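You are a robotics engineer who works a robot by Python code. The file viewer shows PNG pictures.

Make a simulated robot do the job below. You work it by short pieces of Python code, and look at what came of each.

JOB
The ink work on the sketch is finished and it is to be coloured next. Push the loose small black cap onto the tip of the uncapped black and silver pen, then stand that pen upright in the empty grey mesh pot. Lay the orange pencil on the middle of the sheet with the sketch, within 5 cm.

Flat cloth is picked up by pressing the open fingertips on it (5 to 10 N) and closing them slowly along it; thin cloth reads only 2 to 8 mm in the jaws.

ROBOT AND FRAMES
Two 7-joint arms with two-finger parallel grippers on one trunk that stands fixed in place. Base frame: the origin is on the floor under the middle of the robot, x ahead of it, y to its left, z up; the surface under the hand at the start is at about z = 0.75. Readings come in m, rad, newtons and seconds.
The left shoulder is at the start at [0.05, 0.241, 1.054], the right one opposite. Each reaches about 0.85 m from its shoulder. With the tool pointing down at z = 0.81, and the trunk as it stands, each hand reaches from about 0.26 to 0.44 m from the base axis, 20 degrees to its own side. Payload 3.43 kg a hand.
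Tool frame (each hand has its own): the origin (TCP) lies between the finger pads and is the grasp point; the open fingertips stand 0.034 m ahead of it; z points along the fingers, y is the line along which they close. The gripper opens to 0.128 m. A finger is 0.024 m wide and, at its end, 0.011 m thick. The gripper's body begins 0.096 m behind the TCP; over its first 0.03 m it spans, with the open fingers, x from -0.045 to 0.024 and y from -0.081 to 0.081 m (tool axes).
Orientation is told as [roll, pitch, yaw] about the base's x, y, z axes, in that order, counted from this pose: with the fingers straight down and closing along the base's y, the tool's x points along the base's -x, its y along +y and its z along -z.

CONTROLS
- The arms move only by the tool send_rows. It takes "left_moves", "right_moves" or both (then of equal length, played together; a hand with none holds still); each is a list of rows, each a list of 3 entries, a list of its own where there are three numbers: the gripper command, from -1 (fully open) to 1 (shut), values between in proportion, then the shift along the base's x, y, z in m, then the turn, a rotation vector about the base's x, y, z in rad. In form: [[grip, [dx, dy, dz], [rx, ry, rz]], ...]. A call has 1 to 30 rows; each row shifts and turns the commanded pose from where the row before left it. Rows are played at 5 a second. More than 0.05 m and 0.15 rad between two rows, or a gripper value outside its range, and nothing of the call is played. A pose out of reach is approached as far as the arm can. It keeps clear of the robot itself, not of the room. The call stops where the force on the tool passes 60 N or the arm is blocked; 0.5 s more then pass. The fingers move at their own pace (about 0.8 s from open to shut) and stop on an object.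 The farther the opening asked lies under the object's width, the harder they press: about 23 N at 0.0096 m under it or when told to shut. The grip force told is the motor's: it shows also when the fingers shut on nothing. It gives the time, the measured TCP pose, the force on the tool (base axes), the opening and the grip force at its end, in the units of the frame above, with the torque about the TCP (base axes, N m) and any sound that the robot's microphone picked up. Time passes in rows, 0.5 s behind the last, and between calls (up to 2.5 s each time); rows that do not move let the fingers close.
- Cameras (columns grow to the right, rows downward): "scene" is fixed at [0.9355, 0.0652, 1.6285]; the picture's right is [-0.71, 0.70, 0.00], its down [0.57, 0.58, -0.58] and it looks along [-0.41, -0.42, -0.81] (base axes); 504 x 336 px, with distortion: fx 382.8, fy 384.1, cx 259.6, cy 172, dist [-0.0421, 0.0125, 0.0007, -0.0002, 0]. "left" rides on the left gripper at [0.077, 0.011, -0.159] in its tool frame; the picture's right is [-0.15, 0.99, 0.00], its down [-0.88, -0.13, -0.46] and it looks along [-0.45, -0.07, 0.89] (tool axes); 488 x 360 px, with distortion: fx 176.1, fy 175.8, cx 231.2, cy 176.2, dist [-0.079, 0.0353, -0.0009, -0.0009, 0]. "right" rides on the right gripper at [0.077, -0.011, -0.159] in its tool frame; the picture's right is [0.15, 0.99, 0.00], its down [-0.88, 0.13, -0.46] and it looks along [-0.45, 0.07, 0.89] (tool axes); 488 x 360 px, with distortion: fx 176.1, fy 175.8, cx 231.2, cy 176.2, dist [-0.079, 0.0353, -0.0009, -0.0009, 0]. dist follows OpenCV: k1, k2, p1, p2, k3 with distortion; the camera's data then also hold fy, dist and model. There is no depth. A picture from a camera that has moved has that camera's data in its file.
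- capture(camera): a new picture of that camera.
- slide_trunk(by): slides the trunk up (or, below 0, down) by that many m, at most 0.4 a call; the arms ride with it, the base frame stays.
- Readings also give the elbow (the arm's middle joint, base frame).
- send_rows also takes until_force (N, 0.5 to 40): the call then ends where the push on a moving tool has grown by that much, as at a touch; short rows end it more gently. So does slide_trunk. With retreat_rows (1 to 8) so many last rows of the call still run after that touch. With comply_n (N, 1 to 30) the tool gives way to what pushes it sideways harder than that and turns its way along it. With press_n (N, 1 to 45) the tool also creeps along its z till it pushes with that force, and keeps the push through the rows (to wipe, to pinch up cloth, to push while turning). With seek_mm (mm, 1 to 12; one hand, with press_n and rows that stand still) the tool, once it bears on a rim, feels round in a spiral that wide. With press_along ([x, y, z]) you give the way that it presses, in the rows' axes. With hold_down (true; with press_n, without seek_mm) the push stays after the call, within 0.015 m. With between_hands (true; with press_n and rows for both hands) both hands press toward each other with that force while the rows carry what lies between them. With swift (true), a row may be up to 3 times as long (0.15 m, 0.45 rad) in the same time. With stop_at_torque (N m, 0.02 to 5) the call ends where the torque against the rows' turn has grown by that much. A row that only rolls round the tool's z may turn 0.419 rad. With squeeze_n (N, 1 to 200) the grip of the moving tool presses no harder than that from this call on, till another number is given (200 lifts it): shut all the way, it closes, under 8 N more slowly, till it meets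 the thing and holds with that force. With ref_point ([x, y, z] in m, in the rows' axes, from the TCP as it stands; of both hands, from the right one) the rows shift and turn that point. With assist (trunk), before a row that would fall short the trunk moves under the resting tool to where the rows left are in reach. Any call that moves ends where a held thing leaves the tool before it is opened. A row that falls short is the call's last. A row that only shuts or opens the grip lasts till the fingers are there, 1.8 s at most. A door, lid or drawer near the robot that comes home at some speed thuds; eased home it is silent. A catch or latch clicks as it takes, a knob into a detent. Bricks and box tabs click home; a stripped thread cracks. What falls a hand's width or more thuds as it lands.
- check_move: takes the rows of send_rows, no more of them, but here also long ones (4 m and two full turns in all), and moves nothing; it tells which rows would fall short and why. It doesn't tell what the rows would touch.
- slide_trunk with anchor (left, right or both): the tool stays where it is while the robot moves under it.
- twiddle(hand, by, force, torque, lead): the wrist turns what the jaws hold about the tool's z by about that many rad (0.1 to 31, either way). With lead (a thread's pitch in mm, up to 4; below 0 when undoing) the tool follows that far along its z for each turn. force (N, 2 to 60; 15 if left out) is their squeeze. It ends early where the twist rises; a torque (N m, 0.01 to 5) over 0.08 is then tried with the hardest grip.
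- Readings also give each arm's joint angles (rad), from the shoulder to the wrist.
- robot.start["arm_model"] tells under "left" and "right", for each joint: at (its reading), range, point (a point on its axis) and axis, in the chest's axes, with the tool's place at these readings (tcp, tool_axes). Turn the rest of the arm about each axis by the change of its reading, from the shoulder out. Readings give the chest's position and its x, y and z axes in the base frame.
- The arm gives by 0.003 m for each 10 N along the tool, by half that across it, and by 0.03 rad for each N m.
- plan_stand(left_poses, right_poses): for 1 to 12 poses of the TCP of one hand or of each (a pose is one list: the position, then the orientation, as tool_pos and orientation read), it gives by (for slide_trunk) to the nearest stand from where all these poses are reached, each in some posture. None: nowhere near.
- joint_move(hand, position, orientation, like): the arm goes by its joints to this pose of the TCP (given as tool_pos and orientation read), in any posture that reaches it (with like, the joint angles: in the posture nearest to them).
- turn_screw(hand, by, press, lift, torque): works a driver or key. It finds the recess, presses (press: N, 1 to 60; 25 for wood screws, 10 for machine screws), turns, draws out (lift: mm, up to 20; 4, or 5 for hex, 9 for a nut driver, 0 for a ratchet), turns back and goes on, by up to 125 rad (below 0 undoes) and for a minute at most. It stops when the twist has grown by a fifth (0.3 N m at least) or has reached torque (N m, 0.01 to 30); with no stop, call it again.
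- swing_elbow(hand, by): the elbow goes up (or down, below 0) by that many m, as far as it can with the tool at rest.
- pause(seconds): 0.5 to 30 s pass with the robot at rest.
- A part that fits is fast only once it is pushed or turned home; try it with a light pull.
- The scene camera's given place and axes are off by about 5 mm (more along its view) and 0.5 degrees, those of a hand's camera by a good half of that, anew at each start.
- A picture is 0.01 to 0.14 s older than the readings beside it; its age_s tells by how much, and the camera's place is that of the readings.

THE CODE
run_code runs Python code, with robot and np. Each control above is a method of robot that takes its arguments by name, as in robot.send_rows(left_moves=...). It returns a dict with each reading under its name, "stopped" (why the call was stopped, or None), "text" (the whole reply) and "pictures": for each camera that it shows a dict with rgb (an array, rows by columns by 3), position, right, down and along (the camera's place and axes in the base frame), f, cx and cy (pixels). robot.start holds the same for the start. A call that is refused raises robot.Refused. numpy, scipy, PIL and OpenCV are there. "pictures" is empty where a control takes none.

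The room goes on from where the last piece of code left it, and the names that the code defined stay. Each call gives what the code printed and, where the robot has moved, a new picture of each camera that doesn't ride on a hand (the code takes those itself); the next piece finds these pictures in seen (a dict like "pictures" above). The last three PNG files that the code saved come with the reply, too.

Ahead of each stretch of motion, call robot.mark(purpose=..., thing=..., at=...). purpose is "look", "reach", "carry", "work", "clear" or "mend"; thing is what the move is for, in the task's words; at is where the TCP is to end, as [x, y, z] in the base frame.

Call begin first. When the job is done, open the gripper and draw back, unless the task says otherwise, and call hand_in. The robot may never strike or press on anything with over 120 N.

Request:
begin()

```text
The code runs in /workdir/runs/start0.
t: 0.0
left_tool_pos: [0.4665, -0.0617, 1.0024]
left_orientation: [0.0, -0.001, 0.0]
left_force: [-0.1, 0.2, -0.2]
left_ft_torque: [-0.01, -0.02, 0.0]
left_gripper_width: 0.1282
left_grasp_force: 0.1
left_joint angles: [1.925, -0.072, -1.464, 1.058, -1.295, 1.808, -1.96]
left_elbow: [0.3396, 0.196, 1.1623]
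right_tool_pos: [0.273, -0.3449, 1.0606]
right_orientation: [0.001, 0.0, 0.0]
right_force: [-1.1, -1.1, 0.1]
right_ft_torque: [0.0, 0.02, -0.01]
right_gripper_width: 0.1278
right_grasp_force: 0.0
right_joint angles: [0.176, 2.049, 0.456, 2.07, -0.822, 1.833, -2.468]
right_elbow: [0.0428, -0.5138, 1.2065]
trunk travel left (down, up): [-0.225, 0.176]
chest position: [0.0003, 0.0002, 1.0529]
chest axes: [[1.0, 0.0, 0.0], [0.0, 1.0, 0.0], [0.0, 0.0, 1.0]]
at 0 s; pictures: scene
```

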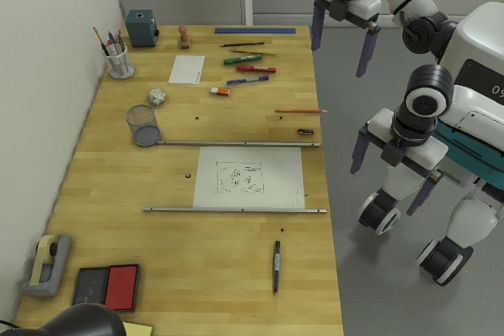

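```python
from PIL import Image
import cv2, json
print(robot.start.keys())
S=robot.start['pictures']['scene']
print({k:v for k,v in S.items() if k!='rgb'})
def save(p,name,s=2,box=None):
    im=Image.fromarray(np.asarray(p['rgb'] if isinstance(p,dict) else p).astype(np.uint8))
    if box: im=im.crop(box)
    im=im.resize((int(im.width*s),int(im.height*s)),Image.LANCZOS); im.save(name)
save(S,'scene.png',3)
L=robot.capture(camera='left'); R=robot.capture(camera='right')
print(L.keys())
save(L['pictures']['left'],'l.png',2.5); save(R['pictures']['right'],'r.png',2.5)
print({k:v for k,v in L['pictures']['left'].items() if k!='rgb'})
print(robot.start['arm_model'])
```

```text
dict_keys(['stopped', 'text', 't', 'left_tool_pos', 'left_orientation', 'left_force', 'left_ft_torque', 'left_gripper_width', 'left_grasp_force', 'left_joint angles', 'left_elbow', 'right_tool_pos', 'right_orientation', 'right_force', 'right_ft_torque', 'right_gripper_width', 'right_grasp_force', 'right_joint angles', 'right_elbow', 'trunk travel left (down, up)', 'chest position', 'chest axes', 'pictures', 'arm_model'])
{'position': array([0.9355, 0.0652, 1.6285]), 'right': array([-0.7112,  0.703 ,  0.    ]), 'down': array([ 0.5705,  0.5771, -0.5844]), 'along': array([-0.4108, -0.4156, -0.8115]), 'f': 382.8, 'cx': 259.6, 'cy': 172.0, 'fy': 384.1, 'dist': array([-0.0421,  0.0125,  0.0007, -0.0002,  0.    ]), 'model': 'radial', 'age_s': 0.057}
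dict_keys(['stopped', 'text', 'taken', 'pictures'])
{'position': array([ 0.3878, -0.0499,  1.162 ]), 'right': array([1.465e-01, 9.892e-01, 9.000e-04]), 'down': array([ 0.8801, -0.1307,  0.4567]), 'along': array([ 0.4519, -0.0661, -0.8897]), 'f': 176.1, 'cx': 231.2, 'cy': 176.2, 'fy': 175.8, 'dist': array([-0.079 ,  0.0353, -0.0009, -0.0009,  0.    ]), 'model': 'radial', 'age_s': 0.023}
{'left': {'at': [1.92475, -0.07103, -1.46468, 1.05784, -1.29521, 1.80799, -1.96088], 'range': [[-1.15192, 2.96706], [-0.40143, 2.56563], [-2.56563, 2.56563], [0.03491, 2.51327], [-2.86234, 2.86234], [-2.00713, 2.00713], [-3.00197, 3.00197]], 'point': [[0.05, 0.1768, 0.0], [0.05, 0.2412, 0.0], [0.137, 0.2346, 0.0321], [0.338, 0.1993, 0.1087], [0.3908, 0.1215, 0.1365], [0.4662, -0.0619, 0.1844], [0.4662, -0.0619, 0.1294]], 'axis': [[0.0, -1.0, 0.0], [-0.3465, 0.0, 0.938], [-0.9357, 0.0709, -0.3457], [0.3375, -0.1057, -0.9354], [-0.3696, 0.899, -0.2349], [0.9249, 0.3802, 0.0], [0.0001, -0.0001, 1.0]], 'slides': [False, False, False, False, False, False, False], 'tcp': [0.4662, -0.0619, -0.0516], 'tool_axes': [[-1.0, 0.0, 0.0001], [0.0, 1.0, 0.0001], [-0.0001, 0.0001, -1.0]]}, 'right': {'at': [0.1768, 2.04971, 0.45553, 2.07048, -0.82135, 1.8326, -2.4672], 'range': [[-1.15192, 2.96706], [-0.40143, 2.56563], [-2.56563, 2.56563], [0.03491, 2.51327], [-2.86234, 2.86234], [-2.00713, 2.00713], [-3.00197, 3.00197]], 'point': [[0.05, -0.1767, 0.0], [0.05, -0.2411, 0.0], [0.0425, -0.3237, 0.0422], [0.0412, -0.5122, 0.1515], [0.12, -0.468, 0.1895], [0.2739, -0.3449, 0.2422], [0.2739, -0.3449, 0.1872]], 'axis': [[0.0, -1.0, 0.0], [-0.9844, 0.0, -0.176], [-0.0811, -0.8875, 0.4536], [-0.5733, 0.4138, 0.7072], [0.7545, 0.6032, 0.2587], [-0.6245, 0.7811, 0.0], [0.0, -0.0001, -1.0]], 'slides': [False, False,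 False, False, False, False, False], 'tcp': [0.2739, -0.3449, 0.0062], 'tool_axes': [[-1.0, -0.0001, 0.0], [-0.0001, 1.0, -0.0001], [0.0, -0.0001, -1.0]]}}
at 0 s; pictures: scene.png, l.png, r.png
```

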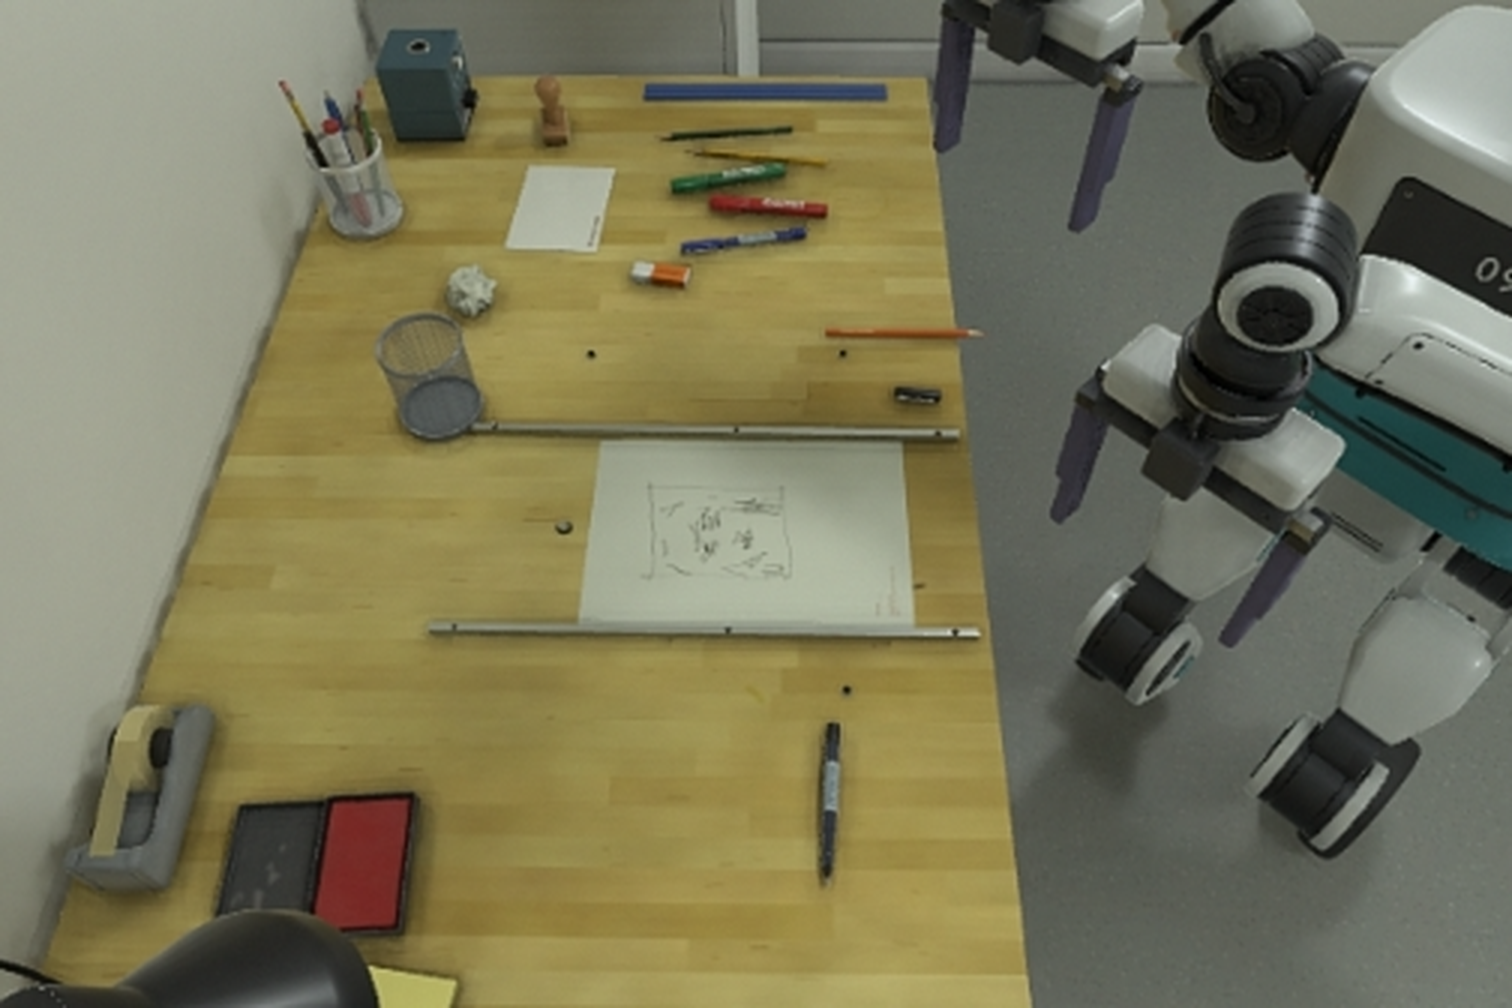

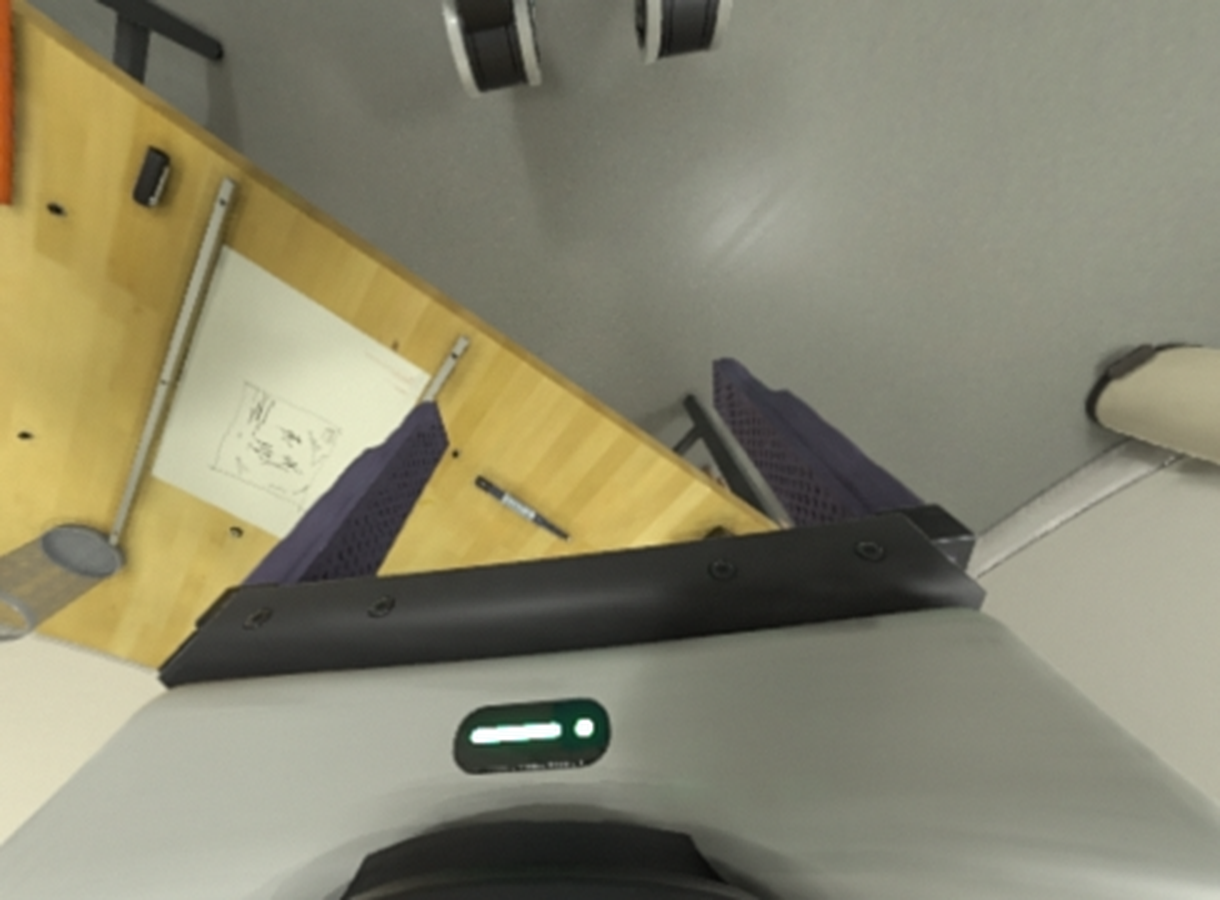

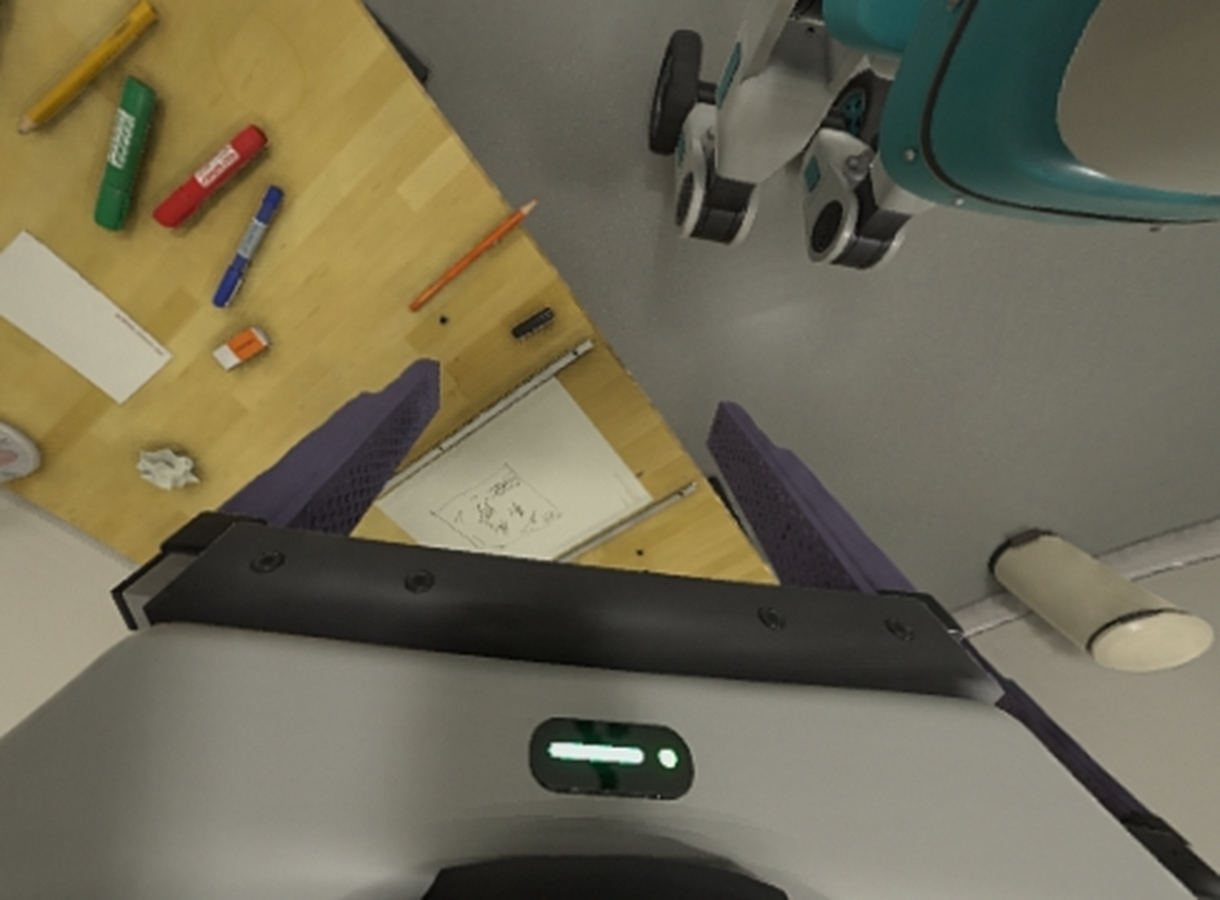

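```python
from scipy.spatial.transform import Rotation as Rot
L0=L['pictures']['left']; R0=R['pictures']['right']
def Kmat(p): return np.array([[p['f'],0,p['cx']],[0,p.get('fy',p['f']),p['cy']],[0,0,1.]])
def ray(p,u,v):
    n=cv2.undistortPointsIter(np.array([[[u,v]]],float),Kmat(p),np.array(p['dist'],float),None,None,(3,100,1e-10))[0,0]
    d=np.array(p['right'])*n[0]+np.array(p['down'])*n[1]+np.array(p['along'])
    return np.array(p['position'],float),d/np.linalg.norm(d)
def onz(p,u,v,z):
    o,d=ray(p,u,v); return o+d*(z-o[2])/d[2]
def proj(p,X):
    X=np.atleast_2d(np.array(X,float))-p['position']
    c=np.stack([X@p['right'],X@p['down'],X@p['along']],1)
    return cv2.projectPoints(c,np.zeros(3),np.zeros(3),Kmat(p),np.array(p['dist'],float))[0][:,0]
def tri(*obs):
    A=np.zeros((3,3));b=np.zeros(3);rs=[]
    for p,u,v in obs:
        o,d=ray(p,u,v);M=np.eye(3)-np.outer(d,d);A+=M;b+=M@o;rs.append((o,M))
    X=np.linalg.solve(A,b); return X,[round(float(np.linalg.norm(M@(X-o))),4) for o,M in rs]
np.set_printoptions(precision=4,suppress=True,linewidth=150)
def up(u,v,s): return (u+.5)/s-.5,(v+.5)/s-.5
def s3(u,v): return (S,*up(u,v,3))
def l25(u,v): return (L0,*up(u,v,2.5))
def r25(u,v): return (R0,*up(u,v,2.5))
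print('dot1',tri(s3(842,353),l25(56,209),r25(443,320)))
print('dot2',tri(s3(846,690),l25(455,453),r25(640,552)))
print('dot3',tri(s3(591,354),l25(25,435)))
print('cap',tri(s3(917,395),l25(153,177),r25(533,323)))
print('pen back',tri(s3(833,723),l25(477,480)))
print('pen tip',tri(s3(825,885),l25(570,538)))
print('pencil back',tri(s3(825,333),r25(412,308)))
print('pencil tip',tri(s3(984,334),r25(537,200)))
print('pot bottom',tri(s3(441,408),l25(82,551)))
print('sheet',tri(s3(902,442),l25(224,244),r25(555,377)),tri(s3(914,625),r25(654,499)),tri(s3(600,441),l25(151,475)))
def crop(p,c,w,h,s):
    box=(int(c[0]-w/2),int(c[1]-h/2),int(c[0]-w/2)+w,int(c[1]-h/2)+h)
    return Image.fromarray(p['rgb']).crop(box).resize((w*s,h*s),Image.BICUBIC),box
def multi(lst,name):
    ims=[x[0] for x in lst]; W=sum(i.width for i in ims);H=max(i.height for i in ims)
    o=Image.new('RGB',(W,H));x=0
    for i in ims:o.paste(i,(x,0));x+=i.width
    o.save(name);print(name,[x[1] for x in lst])
multi([crop(S,(305,131),40,40,12),crop(L0,(61,71),40,40,12),crop(R0,(213,129),40,40,12)],'cap.png')
multi([crop(S,(276,268),64,64,11),crop(L0,(209,203),64,64,11)],'pen.png')
```

```text
dot1 (array([ 0.3097, -0.4802,  0.7601]), [0.0057, 0.0075, 0.0025])
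dot2 (array([ 0.5844, -0.2132,  0.7591]), [0.0026, 0.0041, 0.0032])
dot3 (array([ 0.4969, -0.6541,  0.7658]), [0.0059, 0.0059])
cap (array([ 0.299 , -0.3871,  0.7625]), [0.0051, 0.0063, 0.0026])
pen back (array([ 0.6162, -0.1939,  0.7713]), [0.0025, 0.0025])
pen tip (array([ 0.7136, -0.1092,  0.763 ]), [0.0013, 0.0013])
pencil back (array([ 0.2988, -0.512 ,  0.766 ]), [0.0003, 0.0003])
pencil tip (array([ 0.1834, -0.3949,  0.7677]), [0.0023, 0.0023])
pot bottom (array([ 0.6488, -0.7024,  0.7673]), [0.0046, 0.0046])
sheet (array([ 0.3537, -0.3575,  0.7613]), [0.0044, 0.0055, 0.0026]) (array([ 0.4943, -0.2162,  0.7595]), [0.0014, 0.0014]) (array([ 0.5619, -0.56  ,  0.7642]), [0.0048, 0.0048])
cap.png [(285, 111, 325, 151), (41, 51, 81, 91), (193, 109, 233, 149)]
pen.png [(244, 236, 308, 300), (177, 171, 241, 235)]
at 0 s; pictures: cap.png, pen.png
```

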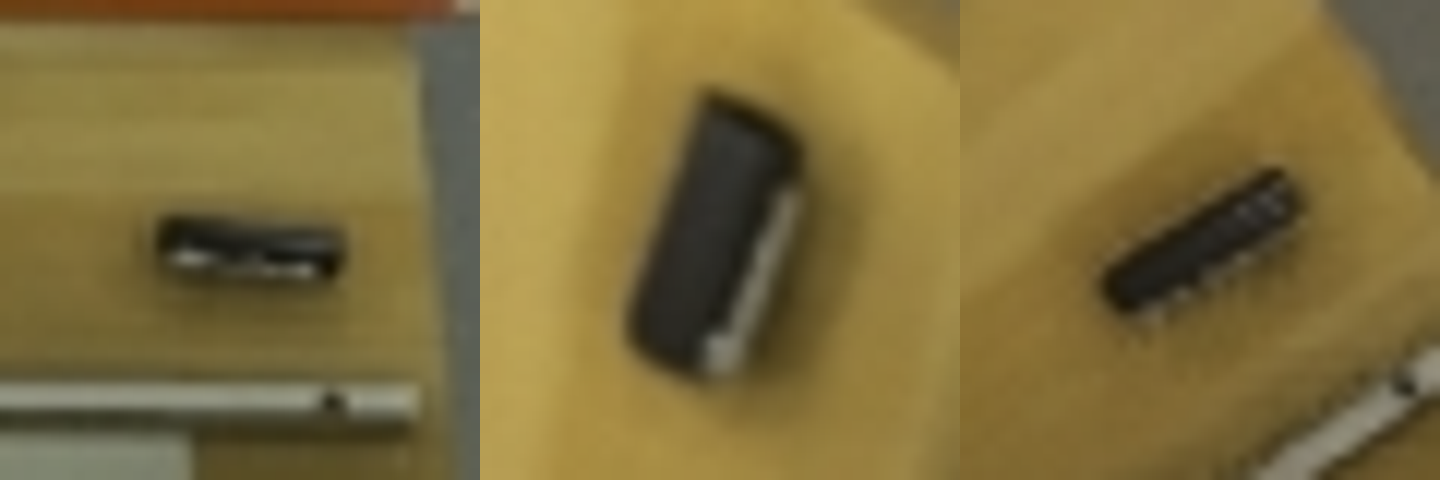

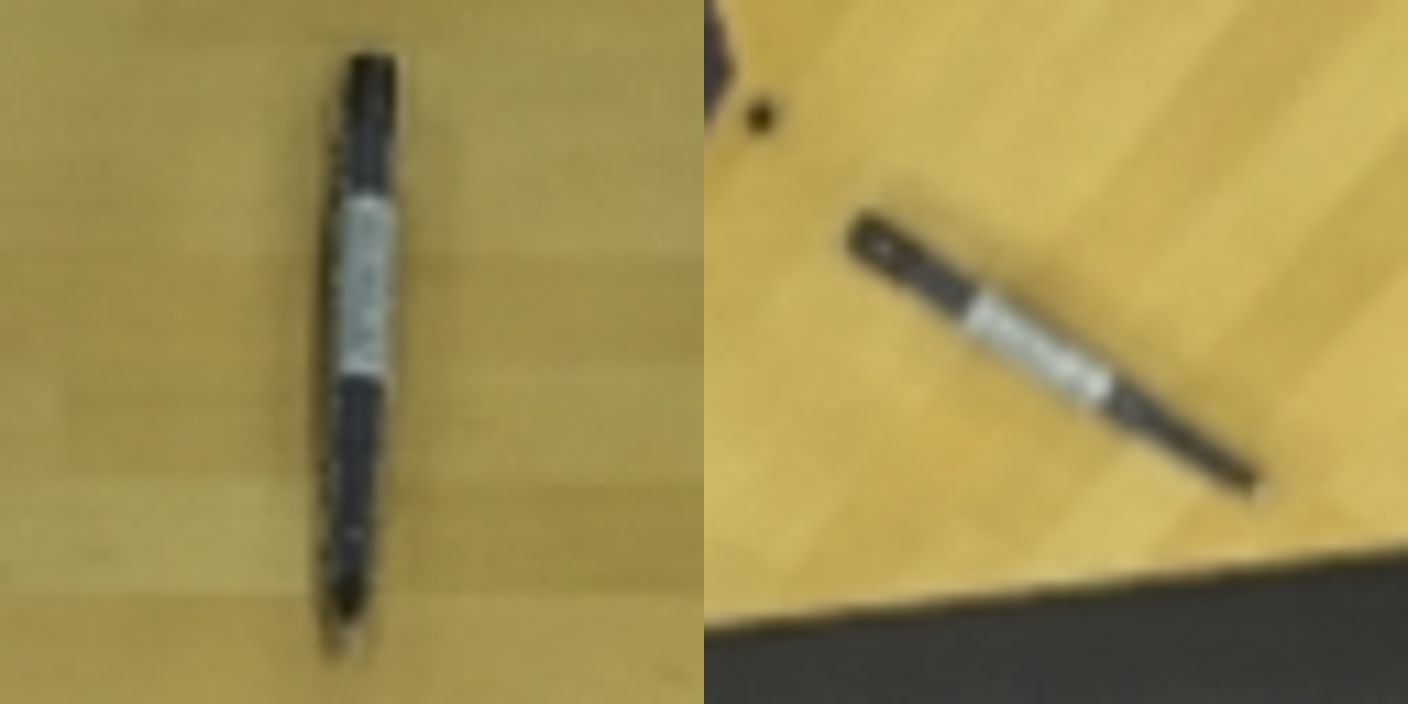

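```python
from scipy.optimize import least_squares
AM=robot.start['arm_model']
R0m=np.diag([-1.,1,-1])
def ori2R(o): return Rot.from_euler('xyz',o).as_matrix()@R0m
def R2ori(R): return Rot.from_matrix(R@R0m.T).as_euler('xyz')
def fk(h,q,chest=(0,0,1.0529),allp=False):
    m=AM[h];R=np.eye(3);t=np.zeros(3);pts=[]
    for i in range(7):
        a=np.array(m['axis'][i]);a=a/np.linalg.norm(a);p=np.array(m['point'][i])
        pts.append(R@p+t+chest)
        Ri=Rot.from_rotvec(a*(q[i]-m['at'][i])).as_matrix()
        t=t+R@(p-Ri@p);R=R@Ri
    P=R@np.array(m['tcp'])+t+chest;RR=R@np.array(m['tool_axes']).T
    return (P,RR,np.array(pts)) if allp else (P,RR)
def Rz(d): return Rot.from_euler('z',d,degrees=True).as_matrix()
def Ry(d): return Rot.from_euler('y',d,degrees=True).as_matrix()
def Rx(d): return Rot.from_euler('x',d,degrees=True).as_matrix()
def TR(yaw,lean=0,roll=0): return Rz(yaw)@Rx(roll)@Ry(-lean)@R0m   # lean: fingers towards azimuth yaw
ZT=0.758
pb=onz(S,*up(833,723,3),ZT+.006);pt=onz(S,*up(825,885,3),ZT+.006);print(pb,pt,np.linalg.norm(pt-pb),np.degrees(np.arctan2(*(pt-pb)[[1,0]])))
pb=onz(*l25(477,480),ZT+.006);pt=onz(*l25(570,538),ZT+.006);print(pb,pt,np.linalg.norm(pt-pb),np.degrees(np.arctan2(*(pt-pb)[[1,0]])))
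pd=(pt-pb)/np.linalg.norm(pt-pb)
def pose(P,R): return [*map(float,P),*map(float,R2ori(R))]
for lean in (0,20,40):
  for roll in (0,-10,-20,-30):
    R_=TR(41,lean,roll);P=pb+pd*.025-R_[:,2]*.029
    try: r=robot.plan_stand(left_poses=[pose(P,R_)]); print('L pen',lean,roll,R_[:,2],r['text'][:150])
    except Exception as e: print(e)
for lean in (0,10,20,30):
    R_=TR(41,lean);P=pb+pd*.075-R_[:,2]*.029
    r=robot.plan_stand(right_poses=[pose(P,R_)]); print('R pen',lean,r['text'][:150])
for lean in (20,35,50):
    R_=TR(-45,lean);P=np.array([.299,-.387,ZT+.006])-R_[:,2]*.029
    r=robot.plan_stand(left_poses=[pose(P,R_)]); print('L cap',lean,r['text'][:150])
for lean in (60,75,90):
    R_=TR(-40,lean);P=np.array([.655,-.707,ZT+.125])-R_[:,2]*.029
    r=robot.plan_stand(right_poses=[pose(P,R_)]); print('R pot',lean,r['text'][:150])
```

```text
[ 0.613  -0.1988  0.764 ] [ 0.7139 -0.1104  0.764 ] 0.13408430423821438 41.2420456745416
[ 0.6201 -0.1939  0.764 ] [ 0.7125 -0.1078  0.764 ] 0.1262968086493693 42.977926890998916
L pen 0 0 [ 0.  0. -1.] by: None
L pen 0 -10 [ 0.1139 -0.1311 -0.9848] by: None
L pen 0 -20 [ 0.2244 -0.2581 -0.9397] by: None
L pen 0 -30 [ 0.328  -0.3774 -0.866 ] by: None
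L pen 20 0 [ 0.2581  0.2244 -0.9397] by: None
L pen 20 -10 [ 0.3652  0.1012 -0.9254] by: None
L pen 20 -20 [ 0.469  -0.0182 -0.883 ] by: None
L pen 20 -30 [ 0.5664 -0.1302 -0.8138] by: None
L pen 40 0 [ 0.4851  0.4217 -0.766 ] by: None
L pen 40 -10 [ 0.5724  0.3213 -0.7544] by: None
L pen 40 -20 [ 0.657   0.224  -0.7198] by: None
L pen 40 -30 [ 0.7364  0.1326 -0.6634] by: None
R pen 0 by: None
R pen 10 by: None
R pen 20 by: 0.0
R pen 30 by: 0.0
L cap 20 by: None
L cap 35 by: None
L cap 50 by: None
R pot 60 by: 0.0
R pot 75 by: -0.1
code3:38: UserWarning: Gimbal lock detected. Setting third angle to zero since it is not possible to uniquely determine all angles.
  r=robot.plan_stand(right_poses=[pose(P,R_)]); print('R pot',lean,r['text'][:150])
R pot 90 by: -0.1
at 0 s; pictures: scene
```

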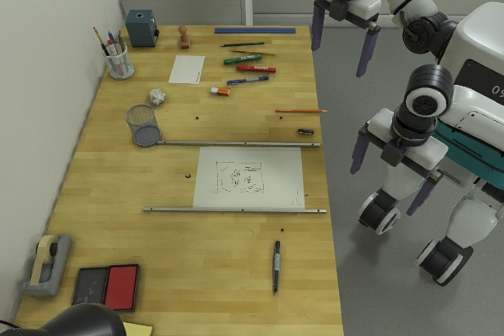

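```python
import warnings; warnings.filterwarnings('ignore')
ST=dict(robot.start)
def upd(r):
    for k,v in r.items():
        if k not in('pictures',): ST[k]=v
    return r
def cur(h): return np.array(ST[h+'_tool_pos'],float),ori2R(ST[h+'_orientation'])
def gw(w): return float(np.clip(1-2*w/0.128,-1,1))
def ease(n,a=0.3):
    t=(np.arange(n)+.5)/n; v=np.minimum(1,np.minimum(t,1-t)/a); v=np.sin(v*np.pi/2); s=np.cumsum(v); return np.r_[0,s/s[-1]]
def bez(pts,s):
    pts=[np.array(p,float) for p in pts]
    def f(t):
        q=pts
        while len(q)>1:q=[a*(1-t)+b*t for a,b in zip(q[:-1],q[1:])]
        return q[0]
    tt=np.linspace(0,1,200);P=np.array([f(t) for t in tt]);l=np.r_[0,np.cumsum(np.linalg.norm(np.diff(P,axis=0),axis=1))]
    if l[-1]<1e-9: return np.array([pts[0]]*len(s))
    return np.array([f(np.interp(x*l[-1],l,tt)) for x in s])
def path(pts,Ra,Rb,n,rw=(0,1),a=.3):
    s=ease(n,a);P=bez(pts,s);rv=Rot.from_matrix(Rb@Ra.T).as_rotvec()
    u=np.clip((s-rw[0])/(rw[1]-rw[0]),0,1)
    return P,[Rot.from_rotvec(rv*x).as_matrix()@Ra for x in u]
def rows(PR,g):
    P,Rs=PR;n=len(P)-1;g=np.broadcast_to(g,(n,));out=[]
    for i in range(n):
        d=P[i+1]-P[i];r=Rot.from_matrix(Rs[i+1]@Rs[i].T).as_rotvec()
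        assert np.linalg.norm(d)<=.05 and np.linalg.norm(r)<=.15,(i,np.linalg.norm(d),np.linalg.norm(r))
        out.append([float(g[i]),d.tolist(),r.tolist()])
    return out
def handpts(P,R,w):
    pts=[]
    for z in np.linspace(-.096,.034,9):
        for x in(-.012,.012):
            for y in(w/2,w/2+.014,-w/2,-w/2-.014):pts.append((x,y,z))
    for z in(-.096,-.126,-.16):
        for x in(-.045,0,.03):
            for y in np.linspace(-.081,.081,7):pts.append((x,y,z))
    for z in(-.14,-.19):
        for x in(.05,.10):
            for y in(-.035,0,.035):pts.append((x,y,z))
    for z in(-.19,-.23,-.28):
        for a in np.arange(8)*np.pi/4:pts.append((.05*np.cos(a),.05*np.sin(a),z))
    return P+np.array(pts)@R.T
from scipy.spatial.distance import cdist
def clear(A,B,wa,wb): return np.array([cdist(handpts(p,r,wa),handpts(q,s,wb)).min() for p,r,q,s in zip(*A,*B)])
def show(r):
    upd(r);print(r['text'])
AZ=-45
dL=np.array([np.cos(np.radians(AZ)),np.sin(np.radians(AZ)),0]);sL=np.array([-dL[1],dL[0],0])
RL=np.stack([-sL,np.cross(dL,-sL),dL],1);print(RL,R2ori(RL))
PLh=np.array([.455,-.195,.89])
pb=np.array([.616,-.196,ZT+.0055]);pd=np.array([np.cos(np.radians(41.7)),np.sin(np.radians(41.7)),0])
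Rp=TR(41.7,22)
corner=pb+pd*.062;corner[2]=ZT+.001
Pg=corner-Rp@np.array([.012,0,.034]);print(Pg)
Ppre=Pg+np.array([0,0,.06])-pd*.012
Pr,Rr=cur('right');Pl,Rl=cur('left')
n=18
A=path([Pr,[.50,-.30,1.02],Ppre+[-.03,-.025,.08],Ppre],Rr,Rp,n)
B=path([Pl,PLh-dL*.09],Rl,RL,n)
print(clear(A,B,.08,.08))
rr=rows(A,np.linspace(-1,gw(.045),n));lr=rows(B,np.linspace(-1,gw(.036),n))
print(robot.check_move(left_moves=lr+[[gw(.036),[0,0,0],[0,0,0]]],right_moves=rr+[[gw(.045),(Pg-Ppre).tolist(),[0,0,0]]])['text'])
```

```text
[[-0.7071  0.      0.7071]
 [-0.7071  0.     -0.7071]
 [-0.     -1.      0.    ]] [-1.5708  0.      0.7854]
[ 0.6611 -0.1558  0.795 ]
[0.1696 0.1663 0.1574 0.1444 0.1298 0.1196 0.1132 0.0934 0.0762 0.0677 0.0665 0.0746 0.0901 0.0886 0.0947 0.1059 0.1137 0.1181 0.1197]
left hand would fall short: row 14, 15, 16, 17, 18, 19 (row 14: joint 5 at its end (1 is at the shoulder); short by 0.012 m and 0.122 rad; another posture of the arm reaches the last pose; with assist the robot looks for a place from which the rows are in reach)
right hand would fall short: row 13, 14, 15, 16, 17, 18, 19 (row 13: joint 1, 7 at its end (1 is at the shoulder); short by 0.012 m and 0.035 rad; another posture of the arm reaches the last pose; with assist the robot looks for a place from which the rows are in reach)
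at 0 s; pictures: scene
```

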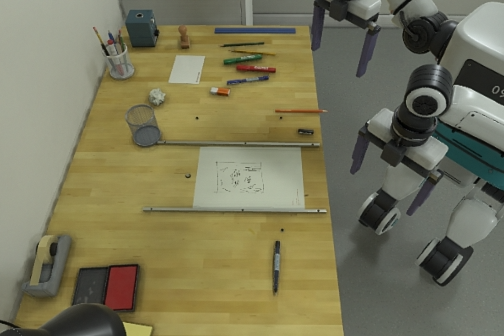

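```python
def jac(h,q):
    m=AM[h];R=np.eye(3);t=np.zeros(3);ps=[];ax=[]
    for i in range(7):
        a=np.array(m['axis'][i]);a=a/np.linalg.norm(a);p=np.array(m['point'][i])
        ps.append(R@p+t);ax.append(R@a)
        Ri=cv2.Rodrigues(a*(q[i]-m['at'][i]))[0]
        t=t+R@(p-Ri@p);R=R@Ri
    P=R@np.array(m['tcp'])+t;RR=R@np.array(m['tool_axes']).T
    J=np.array([np.r_[np.cross(a,P-p),a] for a,p in zip(ax,ps)]).T
    c=np.array([0,0,CH[0]])
    return P+c,RR,J,np.array(ps)+c
CH=[1.0529]
def ik(h,P,R,q0,it=80,mid=0.0):
    q=np.array(q0,float);rg=np.array(AM[h]['range']);c=rg.mean(1);w=(rg[:,1]-rg[:,0])/2
    for k in range(it):
        p,r,J,_=jac(h,q);e=np.r_[P-p,.3*Rot.from_matrix(R@r.T).as_rotvec()];J=J*np.r_[1,1,1,.3,.3,.3][:,None]
        Ji=J.T@np.linalg.inv(J@J.T+1e-4*np.eye(6));dq=Ji@e
        if mid and k<it-8: dq+=(np.eye(7)-Ji@J)@(-mid*((q-c)/w)**5)
        dq*=min(1,.3/max(1e-9,abs(dq).max()));q=np.clip(q+dq,rg[:,0],rg[:,1])
        if not mid and np.linalg.norm(e)<1e-5:break
    return q,np.linalg.norm(e)
def rep(h,name,P,R,q0,mid=.3):
    q,e=ik(h,P,R,q0,mid=mid);print(name,np.round(q,2),'err %.4f'%e,'elbow',np.round(jac(h,q)[3][3],2));return q
def TF(yaw,lean=0): return TR(yaw,lean)@np.diag([-1.,-1,1])   # camera on the far side
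Rp=TF(41.7,22);Pg=corner-Rp@np.array([-.012,0,.034]);Ppre=Pg+np.array([0,0,.06])-pd*.012
q=rep('right','pen',Pg,Rp,[1.6,.4,1.3,.8,.5,1.2,0]);qpen=q
q=rep('right','pre',Ppre,Rp,q);qpre=q
q=rep('right','hand',np.array([.49,-.23,.92]),TF(-45,22),q)
q=rep('right','cap',np.array([.299,-.387,.793]),TF(-45,0),q)
q=rep('right','capping',np.array([.565,-.305,.92]),TF(-45,0),q)
for lean in(25,50,75):
    q=rep('right','topot',np.array([.565,-.305,.92])+(np.array([.63,-.69,1.0])-[.565,-.305,.92])*lean/75,TF(-42,lean),q)
q=rep('right','pot',np.array([.63,-.69,.89]),TF(-42,75),q)
q=rep('right','pencil',np.array([.25,-.46,.793]),TF(-45,0),q)
q=rep('right','sheet',np.array([.53,-.39,.793]),TF(-45,0),q)
ql=np.array(ST['left_joint angles'])
for roll in(0,45,90,135,180,-90):
    R_=Rot.from_rotvec(dL*np.radians(roll)).as_matrix()@RL
    print(roll,R_[:,0]);q=rep('left',' pre',PLh-dL*.09,R_,ql);rep('left',' hand',PLh,R_,q)
```

```text
pen [ 1.82 -0.4   2.25  1.07  1.48  1.09 -1.32] err 0.0471 elbow [ 0.34 -0.13  1.11]
pre [ 1.97 -0.4   2.31  1.14  1.38  1.15 -1.31] err 0.0413 elbow [ 0.32 -0.13  1.15]
hand [ 2.67 -0.4   2.57  1.98  0.75  0.69  0.34] err 0.1851 elbow [ 0.2  -0.13  1.3 ]
cap [ 2.23 -0.31  2.3   2.29  1.31  0.83 -0.85] err 0.0000 elbow [ 0.29 -0.16  1.23]
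capping [ 2.03 -0.4   2.05  1.18  1.07  1.48  0.13] err 0.0000 elbow [ 0.32 -0.14  1.17]
topot [ 1.99 -0.4   1.87  1.41  1.27  1.1  -0.23] err 0.0021 elbow [ 0.32 -0.14  1.17]
topot [ 1.84 -0.29  1.71  1.5   1.8   0.78 -0.67] err 0.0000 elbow [ 0.34 -0.17  1.13]
topot [ 1.48 -0.01  1.42  1.32  2.66  0.67 -1.  ] err 0.0000 elbow [ 0.36 -0.26  1.03]
pot [ 0.91  0.12  0.96  1.26  2.86  0.64 -0.48] err 0.0244 elbow [ 0.3  -0.3   0.87]
pencil [ 1.99 -0.16  1.97  2.26  1.43  1.07 -1.19] err 0.0000 elbow [ 0.34 -0.21  1.17]
sheet [ 1.76 -0.31  1.95  1.34  1.31  1.31 -0.17] err 0.0000 elbow [ 0.35 -0.16  1.1 ]
0 [-0.7071 -0.7071  0.    ]
 pre [-0.31 -0.27 -0.67  2.19 -2.86  0.62 -2.21] err 0.0000 elbow [-0.03  0.15  0.77]
 hand [-0.09 -0.4  -0.63  1.87 -2.86  0.56 -2.18] err 0.0156 elbow [0.04 0.11 0.77]
45 [-0.5    -0.5    -0.7071]
 pre [ 2.18 -0.4  -2.57  2.25 -2.86  1.74  0.64] err 0.1778 elbow [0.29 0.11 1.2 ]
 hand [ 2.14 -0.4  -2.57  1.95 -2.86  1.46  0.61] err 0.1917 elbow [0.3  0.11 1.19]
90 [ 0. -0. -1.]
 pre [ 2.18 -0.4  -2.57  2.25 -2.86  1.74 -0.15] err 0.1778 elbow [0.29 0.11 1.2 ]
 hand [ 2.14 -0.4  -2.57  1.95 -2.86  1.46 -0.18] err 0.1917 elbow [0.3  0.11 1.19]
135 [ 0.5     0.5    -0.7071]
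 pre [ 2.18 -0.4  -2.57  2.25 -2.86  1.74 -0.93] err 0.1778 elbow [0.29 0.11 1.2 ]
 hand [ 2.14 -0.4  -2.57  1.95 -2.86  1.46 -0.96] err 0.1917 elbow [0.3  0.11 1.19]
180 [ 0.7071  0.7071 -0.    ]
 pre [ 2.18 -0.4  -2.57  2.25 -2.86  1.74 -1.72] err 0.1778 elbow [0.29 0.11 1.2 ]
 hand [ 2.14 -0.4  -2.57  1.95 -2.86  1.46 -1.75] err 0.1919 elbow [0.3  0.11 1.19]
-90 [ 0. -0.  1.]
 pre [-0.37 -0.34 -0.64  2.19 -2.79  0.64 -0.78] err 0.0000 elbow [-0.04  0.13  0.78]
 hand [-0.1  -0.4  -0.63  1.87 -2.86  0.56 -0.62] err 0.0177 elbow [0.04 0.11 0.77]
at 0 s; pictures: none, as the robot has not moved
```

```python
q=rep('right','pen',Pg,Rp,[1.6,.4,-1.3,.8,-1.2,1.2,0]);qpen=q
q=rep('right','pre',Ppre,Rp,q);qpre=q
q=rep('right','hand',np.array([.49,-.23,.92]),TF(-45,22),q)
q=rep('right','cap',np.array([.299,-.387,.793]),TF(-45,0),q)
q=rep('right','capping',np.array([.565,-.305,.92]),TF(-45,0),q)
for lean in(25,50,75):
    q=rep('right','topot',np.array([.565,-.305,.92])+(np.array([.63,-.69,1.0])-[.565,-.305,.92])*lean/75,TF(-42,lean),q)
q=rep('right','pot',np.array([.63,-.69,.89]),TF(-42,75),q)
q=rep('right','pencil',np.array([.25,-.46,.793]),TF(-45,0),q)
q=rep('right','sheet',np.array([.53,-.39,.793]),TF(-45,0),q)
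def LR(az,down,roll=0):
    d=np.array([np.cos(np.radians(az))*np.cos(np.radians(down)),np.sin(np.radians(az))*np.cos(np.radians(down)),-np.sin(np.radians(down))])
    s=np.array([-np.sin(np.radians(az)),np.cos(np.radians(az)),0])
    return Rot.from_rotvec(d*np.radians(roll)).as_matrix()@np.stack([-s,np.cross(d,-s),d],1)
ql=np.array(ST['left_joint angles'])
for az in(-45,-60,-75,-90):
  for down in(0,20):
    for P in([.455,-.195,.92],[.5,-.15,.92]):
        R_=LR(az,down);print(az,down,P,end='');q=rep('left',' ',np.array(P),R_,[1.2,.3,-1.2,1.5,-1.5,.6,-1.96])
```

```text
pen [ 1.47  0.47 -1.51  1.06 -1.6   1.16 -0.16] err 0.0000 elbow [ 0.33 -0.36  1.03]
pre [ 1.58  0.52 -1.52  1.13 -1.54  1.24 -0.12] err 0.0000 elbow [ 0.33 -0.38  1.06]
hand [ 2.03  0.7  -1.86  1.87 -1.6   1.61  1.9 ] err 0.0000 elbow [ 0.28 -0.43  1.16]
cap [ 1.02  1.65 -1.13  2.29 -1.61  1.46  1.44] err 0.0000 elbow [ 0.05 -0.55  1.06]
capping [ 1.89  0.69 -1.79  1.18 -1.34  1.65  1.26] err 0.0000 elbow [ 0.29 -0.42  1.13]
topot [ 1.9   0.94 -1.72  1.41 -1.81  1.55  1.17] err 0.0000 elbow [ 0.24 -0.48  1.11]
topot [ 1.77  1.17 -1.61  1.5  -2.27  1.3   1.12] err 0.0000 elbow [ 0.19 -0.52  1.08]
topot [ 1.55  1.27 -1.51  1.32 -2.76  0.83  1.27] err 0.0000 elbow [ 0.16 -0.53  1.05]
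pot [ 1.38  1.23 -1.64  1.27 -2.86  0.74  1.67] err 0.0536 elbow [ 0.17 -0.53  1.03]
pencil [ 0.72  2.   -1.04  2.26 -1.48  1.17  1.11] err 0.0000 elbow [-0.02 -0.53  1.15]
sheet [ 1.56  0.96 -1.64  1.34 -1.56  1.5   1.17] err 0.0000 elbow [ 0.24 -0.48  1.05]
-45 0 [0.455, -0.195, 0.92]  [-0.07 -0.4  -0.64  1.92 -2.86  0.65 -2.13] err 0.0364 elbow [0.05 0.11 0.77]
-45 0 [0.5, -0.15, 0.92]  [ 0.16 -0.27 -0.58  1.91 -2.86  0.66 -1.91] err 0.0047 elbow [0.11 0.15 0.76]
-45 20 [0.455, -0.195, 0.92]  [ 1.54  0.1  -1.72  1.94 -2.86  1.05 -0.05] err 0.0118 elbow [0.36 0.25 1.04]
-45 20 [0.5, -0.15, 0.92]  [ 1.18  0.26 -1.36  1.94 -2.86  0.99 -0.56] err 0.0000 elbow [0.33 0.3  0.94]
-60 0 [0.455, -0.195, 0.92]  [ 0.34 -0.07 -0.76  1.88 -2.61  0.62 -1.82] err 0.0000 elbow [0.17 0.2  0.77]
-60 0 [0.5, -0.15, 0.92]  [ 0.49  0.11 -0.75  1.83 -2.4   0.54 -1.81] err 0.0000 elbow [0.21 0.26 0.79]
-60 20 [0.455, -0.195, 0.92]  [ 0.99  0.17 -1.18  1.91 -2.65  0.89 -1.  ] err 0.0000 elbow [0.31 0.28 0.89]
-60 20 [0.5, -0.15, 0.92]  [ 1.    0.29 -1.11  1.86 -2.45  0.79 -1.18] err 0.0000 elbow [0.31 0.31 0.9 ]
-75 0 [0.455, -0.195, 0.92]  [ 0.87  0.28 -1.18  1.74 -1.98  0.24 -1.81] err 0.0000 elbow [0.29 0.31 0.86]
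-75 0 [0.5, -0.15, 0.92]  [ 0.78  0.3  -0.97  1.66 -1.49  0.42 -2.36] err 0.0000 elbow [0.27 0.32 0.85]
-75 20 [0.455, -0.195, 0.92]  [ 1.18  0.28 -1.3   1.78 -2.09  0.58 -1.38] err 0.0000 elbow [0.33 0.31 0.94]
-75 20 [0.5, -0.15, 0.92]  [ 1.3   0.4  -1.39  1.7  -1.71  0.45 -1.68] err 0.0000 elbow [0.33 0.34 0.98]
-90 0 [0.455, -0.195, 0.92]  [ 0.71  0.09 -0.81  1.51 -1.39  0.77 -2.6 ] err 0.0000 elbow [0.26 0.25 0.83]
-90 0 [0.5, -0.15, 0.92]  [ 0.72  0.08 -0.64  1.39 -1.34  0.96 -2.7 ] err 0.0000 elbow [0.27 0.25 0.83]
-90 20 [0.455, -0.195, 0.92]  [ 1.15  0.23 -1.2   1.56 -1.44  0.7  -2.14] err 0.0000 elbow [0.33 0.29 0.94]
-90 20 [0.5, -0.15, 0.92]  [ 1.07  0.24 -1.    1.45 -1.38  0.89 -2.33] err 0.0000 elbow [0.32 0.3  0.92]
at 0 s; pictures: none, as the robot has not moved
```

```python
AZ=-68;DN=22
RL=LR(AZ,DN);dL=RL[:,2];PLh=np.array([.485,-.16,.93])
Rp=TF(41.7,22)
Pr,Rr=cur('right');Pl,Rl=cur('left')
n=22
for mid in ([[.50,-.30,1.02],Ppre+[-.03,-.025,.08]],[[.3,-.36,.90],[.55,-.28,.92]],[[.35,-.45,.90],[.6,-.3,.92]],[[.27,-.35,.85],[.45,-.33,.88]]):
    A=path([Pr,*mid,Ppre],Rr,Rp,n,a=.25)
    B=path([Pl,PLh-dL*.10],Rl,RL,n,a=.25)
    print(clear(A,B,.08,.08).min())
    rr=rows(A,np.linspace(-1,gw(.045),n));lr=rows(B,np.linspace(-1,gw(.036),n))
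    print(robot.check_move(left_moves=lr+[[gw(.036),[0,0,0],[0,0,0]]],right_moves=rr+[[gw(.045),(Pg-Ppre).tolist(),[0,0,0]]])['text'])
multi([crop(R0,(99,98),64,64,10),crop(S,(248,80),64,64,10)],'blue.png')
g=np.clip((L0['rgb'][51:91,41:81].astype(float)/120)**.7*255,0,255).astype(np.uint8)
Image.fromarray(g).resize((800,800),Image.BICUBIC).save('capg.png')
```

```text
0.06318288598393633
right hand would fall short: row 18, 19, 20, 21, 22, 23 (row 18: joint 1, 2 at its end (1 is at the shoulder); short by 0.017 m and 0.087 rad; another posture of the arm reaches the last pose; with assist the robot looks for a place from which the rows are in reach)
0.06729764378284778
right hand would fall short: row 19, 20, 21, 22, 23 (row 19: joint 1, 2 at its end (1 is at the shoulder); short by 0.018 m and 0.087 rad; another posture of the arm reaches the last pose; with assist the robot looks for a place from which the rows are in reach)
0.07012221001315755
right hand would fall short: row 19, 20, 21, 22, 23 (row 19: joint 1, 2 at its end (1 is at the shoulder); short by 0.025 m and 0.105 rad; another posture of the arm reaches the last pose; with assist the robot looks for a place from which the rows are in reach)
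0.06310804873645416
right hand would fall short: row 19, 20, 21, 22, 23 (row 19: joint 1, 2 at its end (1 is at the shoulder); short by 0.013 m and 0.052 rad; another posture of the arm reaches the last pose; with assist the robot looks for a place from which the rows are in reach)
blue.png [(67, 66, 131, 130), (216, 48, 280, 112)]
at 0 s; pictures: scene, blue.png, capg.png
```

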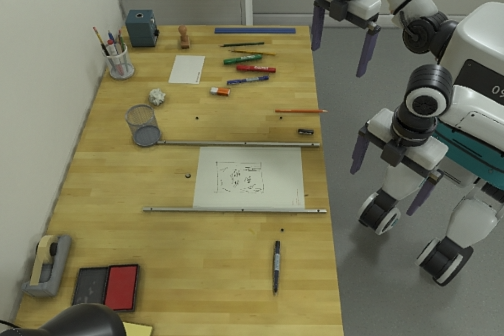

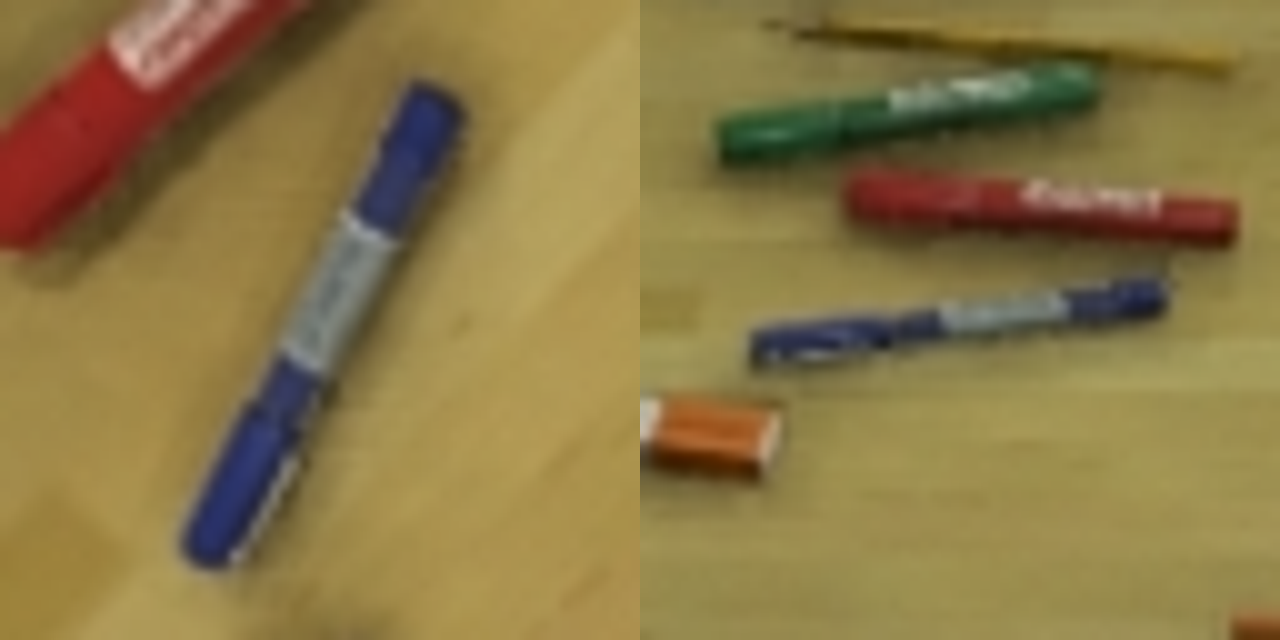

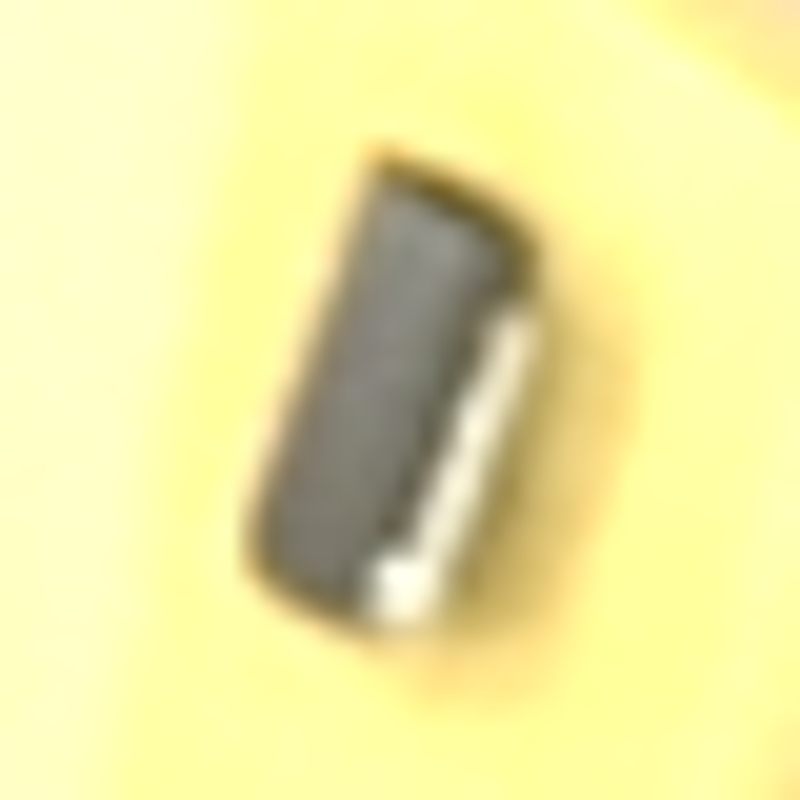

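```python
q0=np.array(ST['right_joint angles'])
PLw=PLh-dL*.10
for t in np.linspace(0,1,11):
    P,R,J,ps=jac('right',q0+(qpre-q0)*t)
    print('%.1f'%t,P,R[:,2],'elbow',ps[3],'wrist',ps[5],'clear',round(cdist(handpts(P,R,.128),handpts(PLw,RL,.04)).min(),3),round(cdist(handpts(P,R,.128),handpts(Pl,Rl,.128)).min(),3))
print(robot.check_move(right_moves=[[-1,[0,0,-.1],[0,0,0]]])['text'])
for mid in ([[.3,-.5,.85],[.55,-.45,.85]],[[.35,-.4,.80],[.5,-.35,.80]]):
  for rw in((0,1),(0,.6),(.3,1)):
    n=30;A=path([Pr,*mid,Ppre],Rr,Rp,n,rw=rw,a=.15)
    try: print(robot.check_move(right_moves=rows(A,0))['text'][:140])
    except AssertionError as e: print(e)
```

```text
0.0 [ 0.274 -0.345  1.059] [-0.0001  0.0001 -1.    ] elbow [ 0.0413 -0.5123  1.2042] wrist [ 0.2741 -0.3451  1.295 ] clear 0.228 0.169
0.1 [ 0.3066 -0.371   1.0471] [ 0.0908  0.1885 -0.9779] elbow [ 0.036  -0.5333  1.1577] wrist [ 0.2851 -0.4155  1.2779] clear 0.213 0.189
0.2 [ 0.3421 -0.3907  1.0252] [ 0.1658  0.3429 -0.9246] elbow [ 0.0439 -0.5463  1.1105] wrist [ 0.303  -0.4717  1.2434] clear 0.213 0.19
0.3 [ 0.3818 -0.398   0.995 ] [ 0.214   0.4613 -0.861 ] elbow [ 0.0646 -0.5511  1.0668] wrist [ 0.3313 -0.5069  1.1982] clear 0.222 0.201
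0.4 [ 0.425  -0.3889  0.9604] [ 0.2325  0.545  -0.8056] elbow [ 0.0962 -0.5475  1.0303] wrist [ 0.3701 -0.5176  1.1505] clear 0.235 0.211
0.5 [ 0.4695 -0.363   0.926 ] [ 0.2254  0.5946 -0.7718] elbow [ 0.1361 -0.5356  1.0042] wrist [ 0.4163 -0.5033  1.1082] clear 0.232 0.208
0.6 [ 0.5123 -0.3234  0.8955] [ 0.2024  0.6087 -0.7672] elbow [ 0.1806 -0.516   0.9904] wrist [ 0.4645 -0.467   1.0766] clear 0.187 0.167
0.7 [ 0.5509 -0.2765  0.8713] [ 0.1783  0.5832 -0.7925] elbow [ 0.2259 -0.4893  0.9899] wrist [ 0.5088 -0.4141  1.0583] clear 0.147 0.131
0.8 [ 0.5853 -0.23    0.8547] [ 0.1714  0.5143 -0.8403] elbow [ 0.2679 -0.4566  1.0021] wrist [ 0.5449 -0.3513  1.053 ] clear 0.116 0.086
0.9 [ 0.6179 -0.1909  0.8479] [ 0.2006  0.401  -0.8938] elbow [ 0.3032 -0.419   1.0256] wrist [ 0.5706 -0.2856  1.0588] clear 0.092 0.073
1.0 [ 0.6521 -0.1638  0.855 ] [ 0.2797  0.2492 -0.9272] elbow [ 0.329  -0.3776  1.0579] wrist [ 0.5861 -0.2226  1.0738] clear 0.075 0.054
every row is in reach
right hand would fall short: row 26, 27, 28, 29 (row 26: joint 1, 2 at its end (1 is at the shoulder); short by 0.012 m and 0.035 rad; anoth
(4, np.float64(0.023590348640936773), np.float64(0.15120131149800817))
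right hand would fall short: row 26, 27, 28, 29 (row 26: joint 1, 2 at its end (1 is at the shoulder); short by 0.021 m and 0.105 rad; anoth
right hand would fall short: row 26, 27, 28, 29 (row 26: joint 1, 2 at its end (1 is at the shoulder); short by 0.008 m and 0.035 rad; anoth
(4, np.float64(0.02158293540897863), np.float64(0.15120131149800817))
right hand would fall short: row 26, 27, 28, 29 (row 26: joint 1, 2 at its end (1 is at the shoulder); short by 0.013 m and 0.07 rad; anothe
at 0 s; pictures: scene
```

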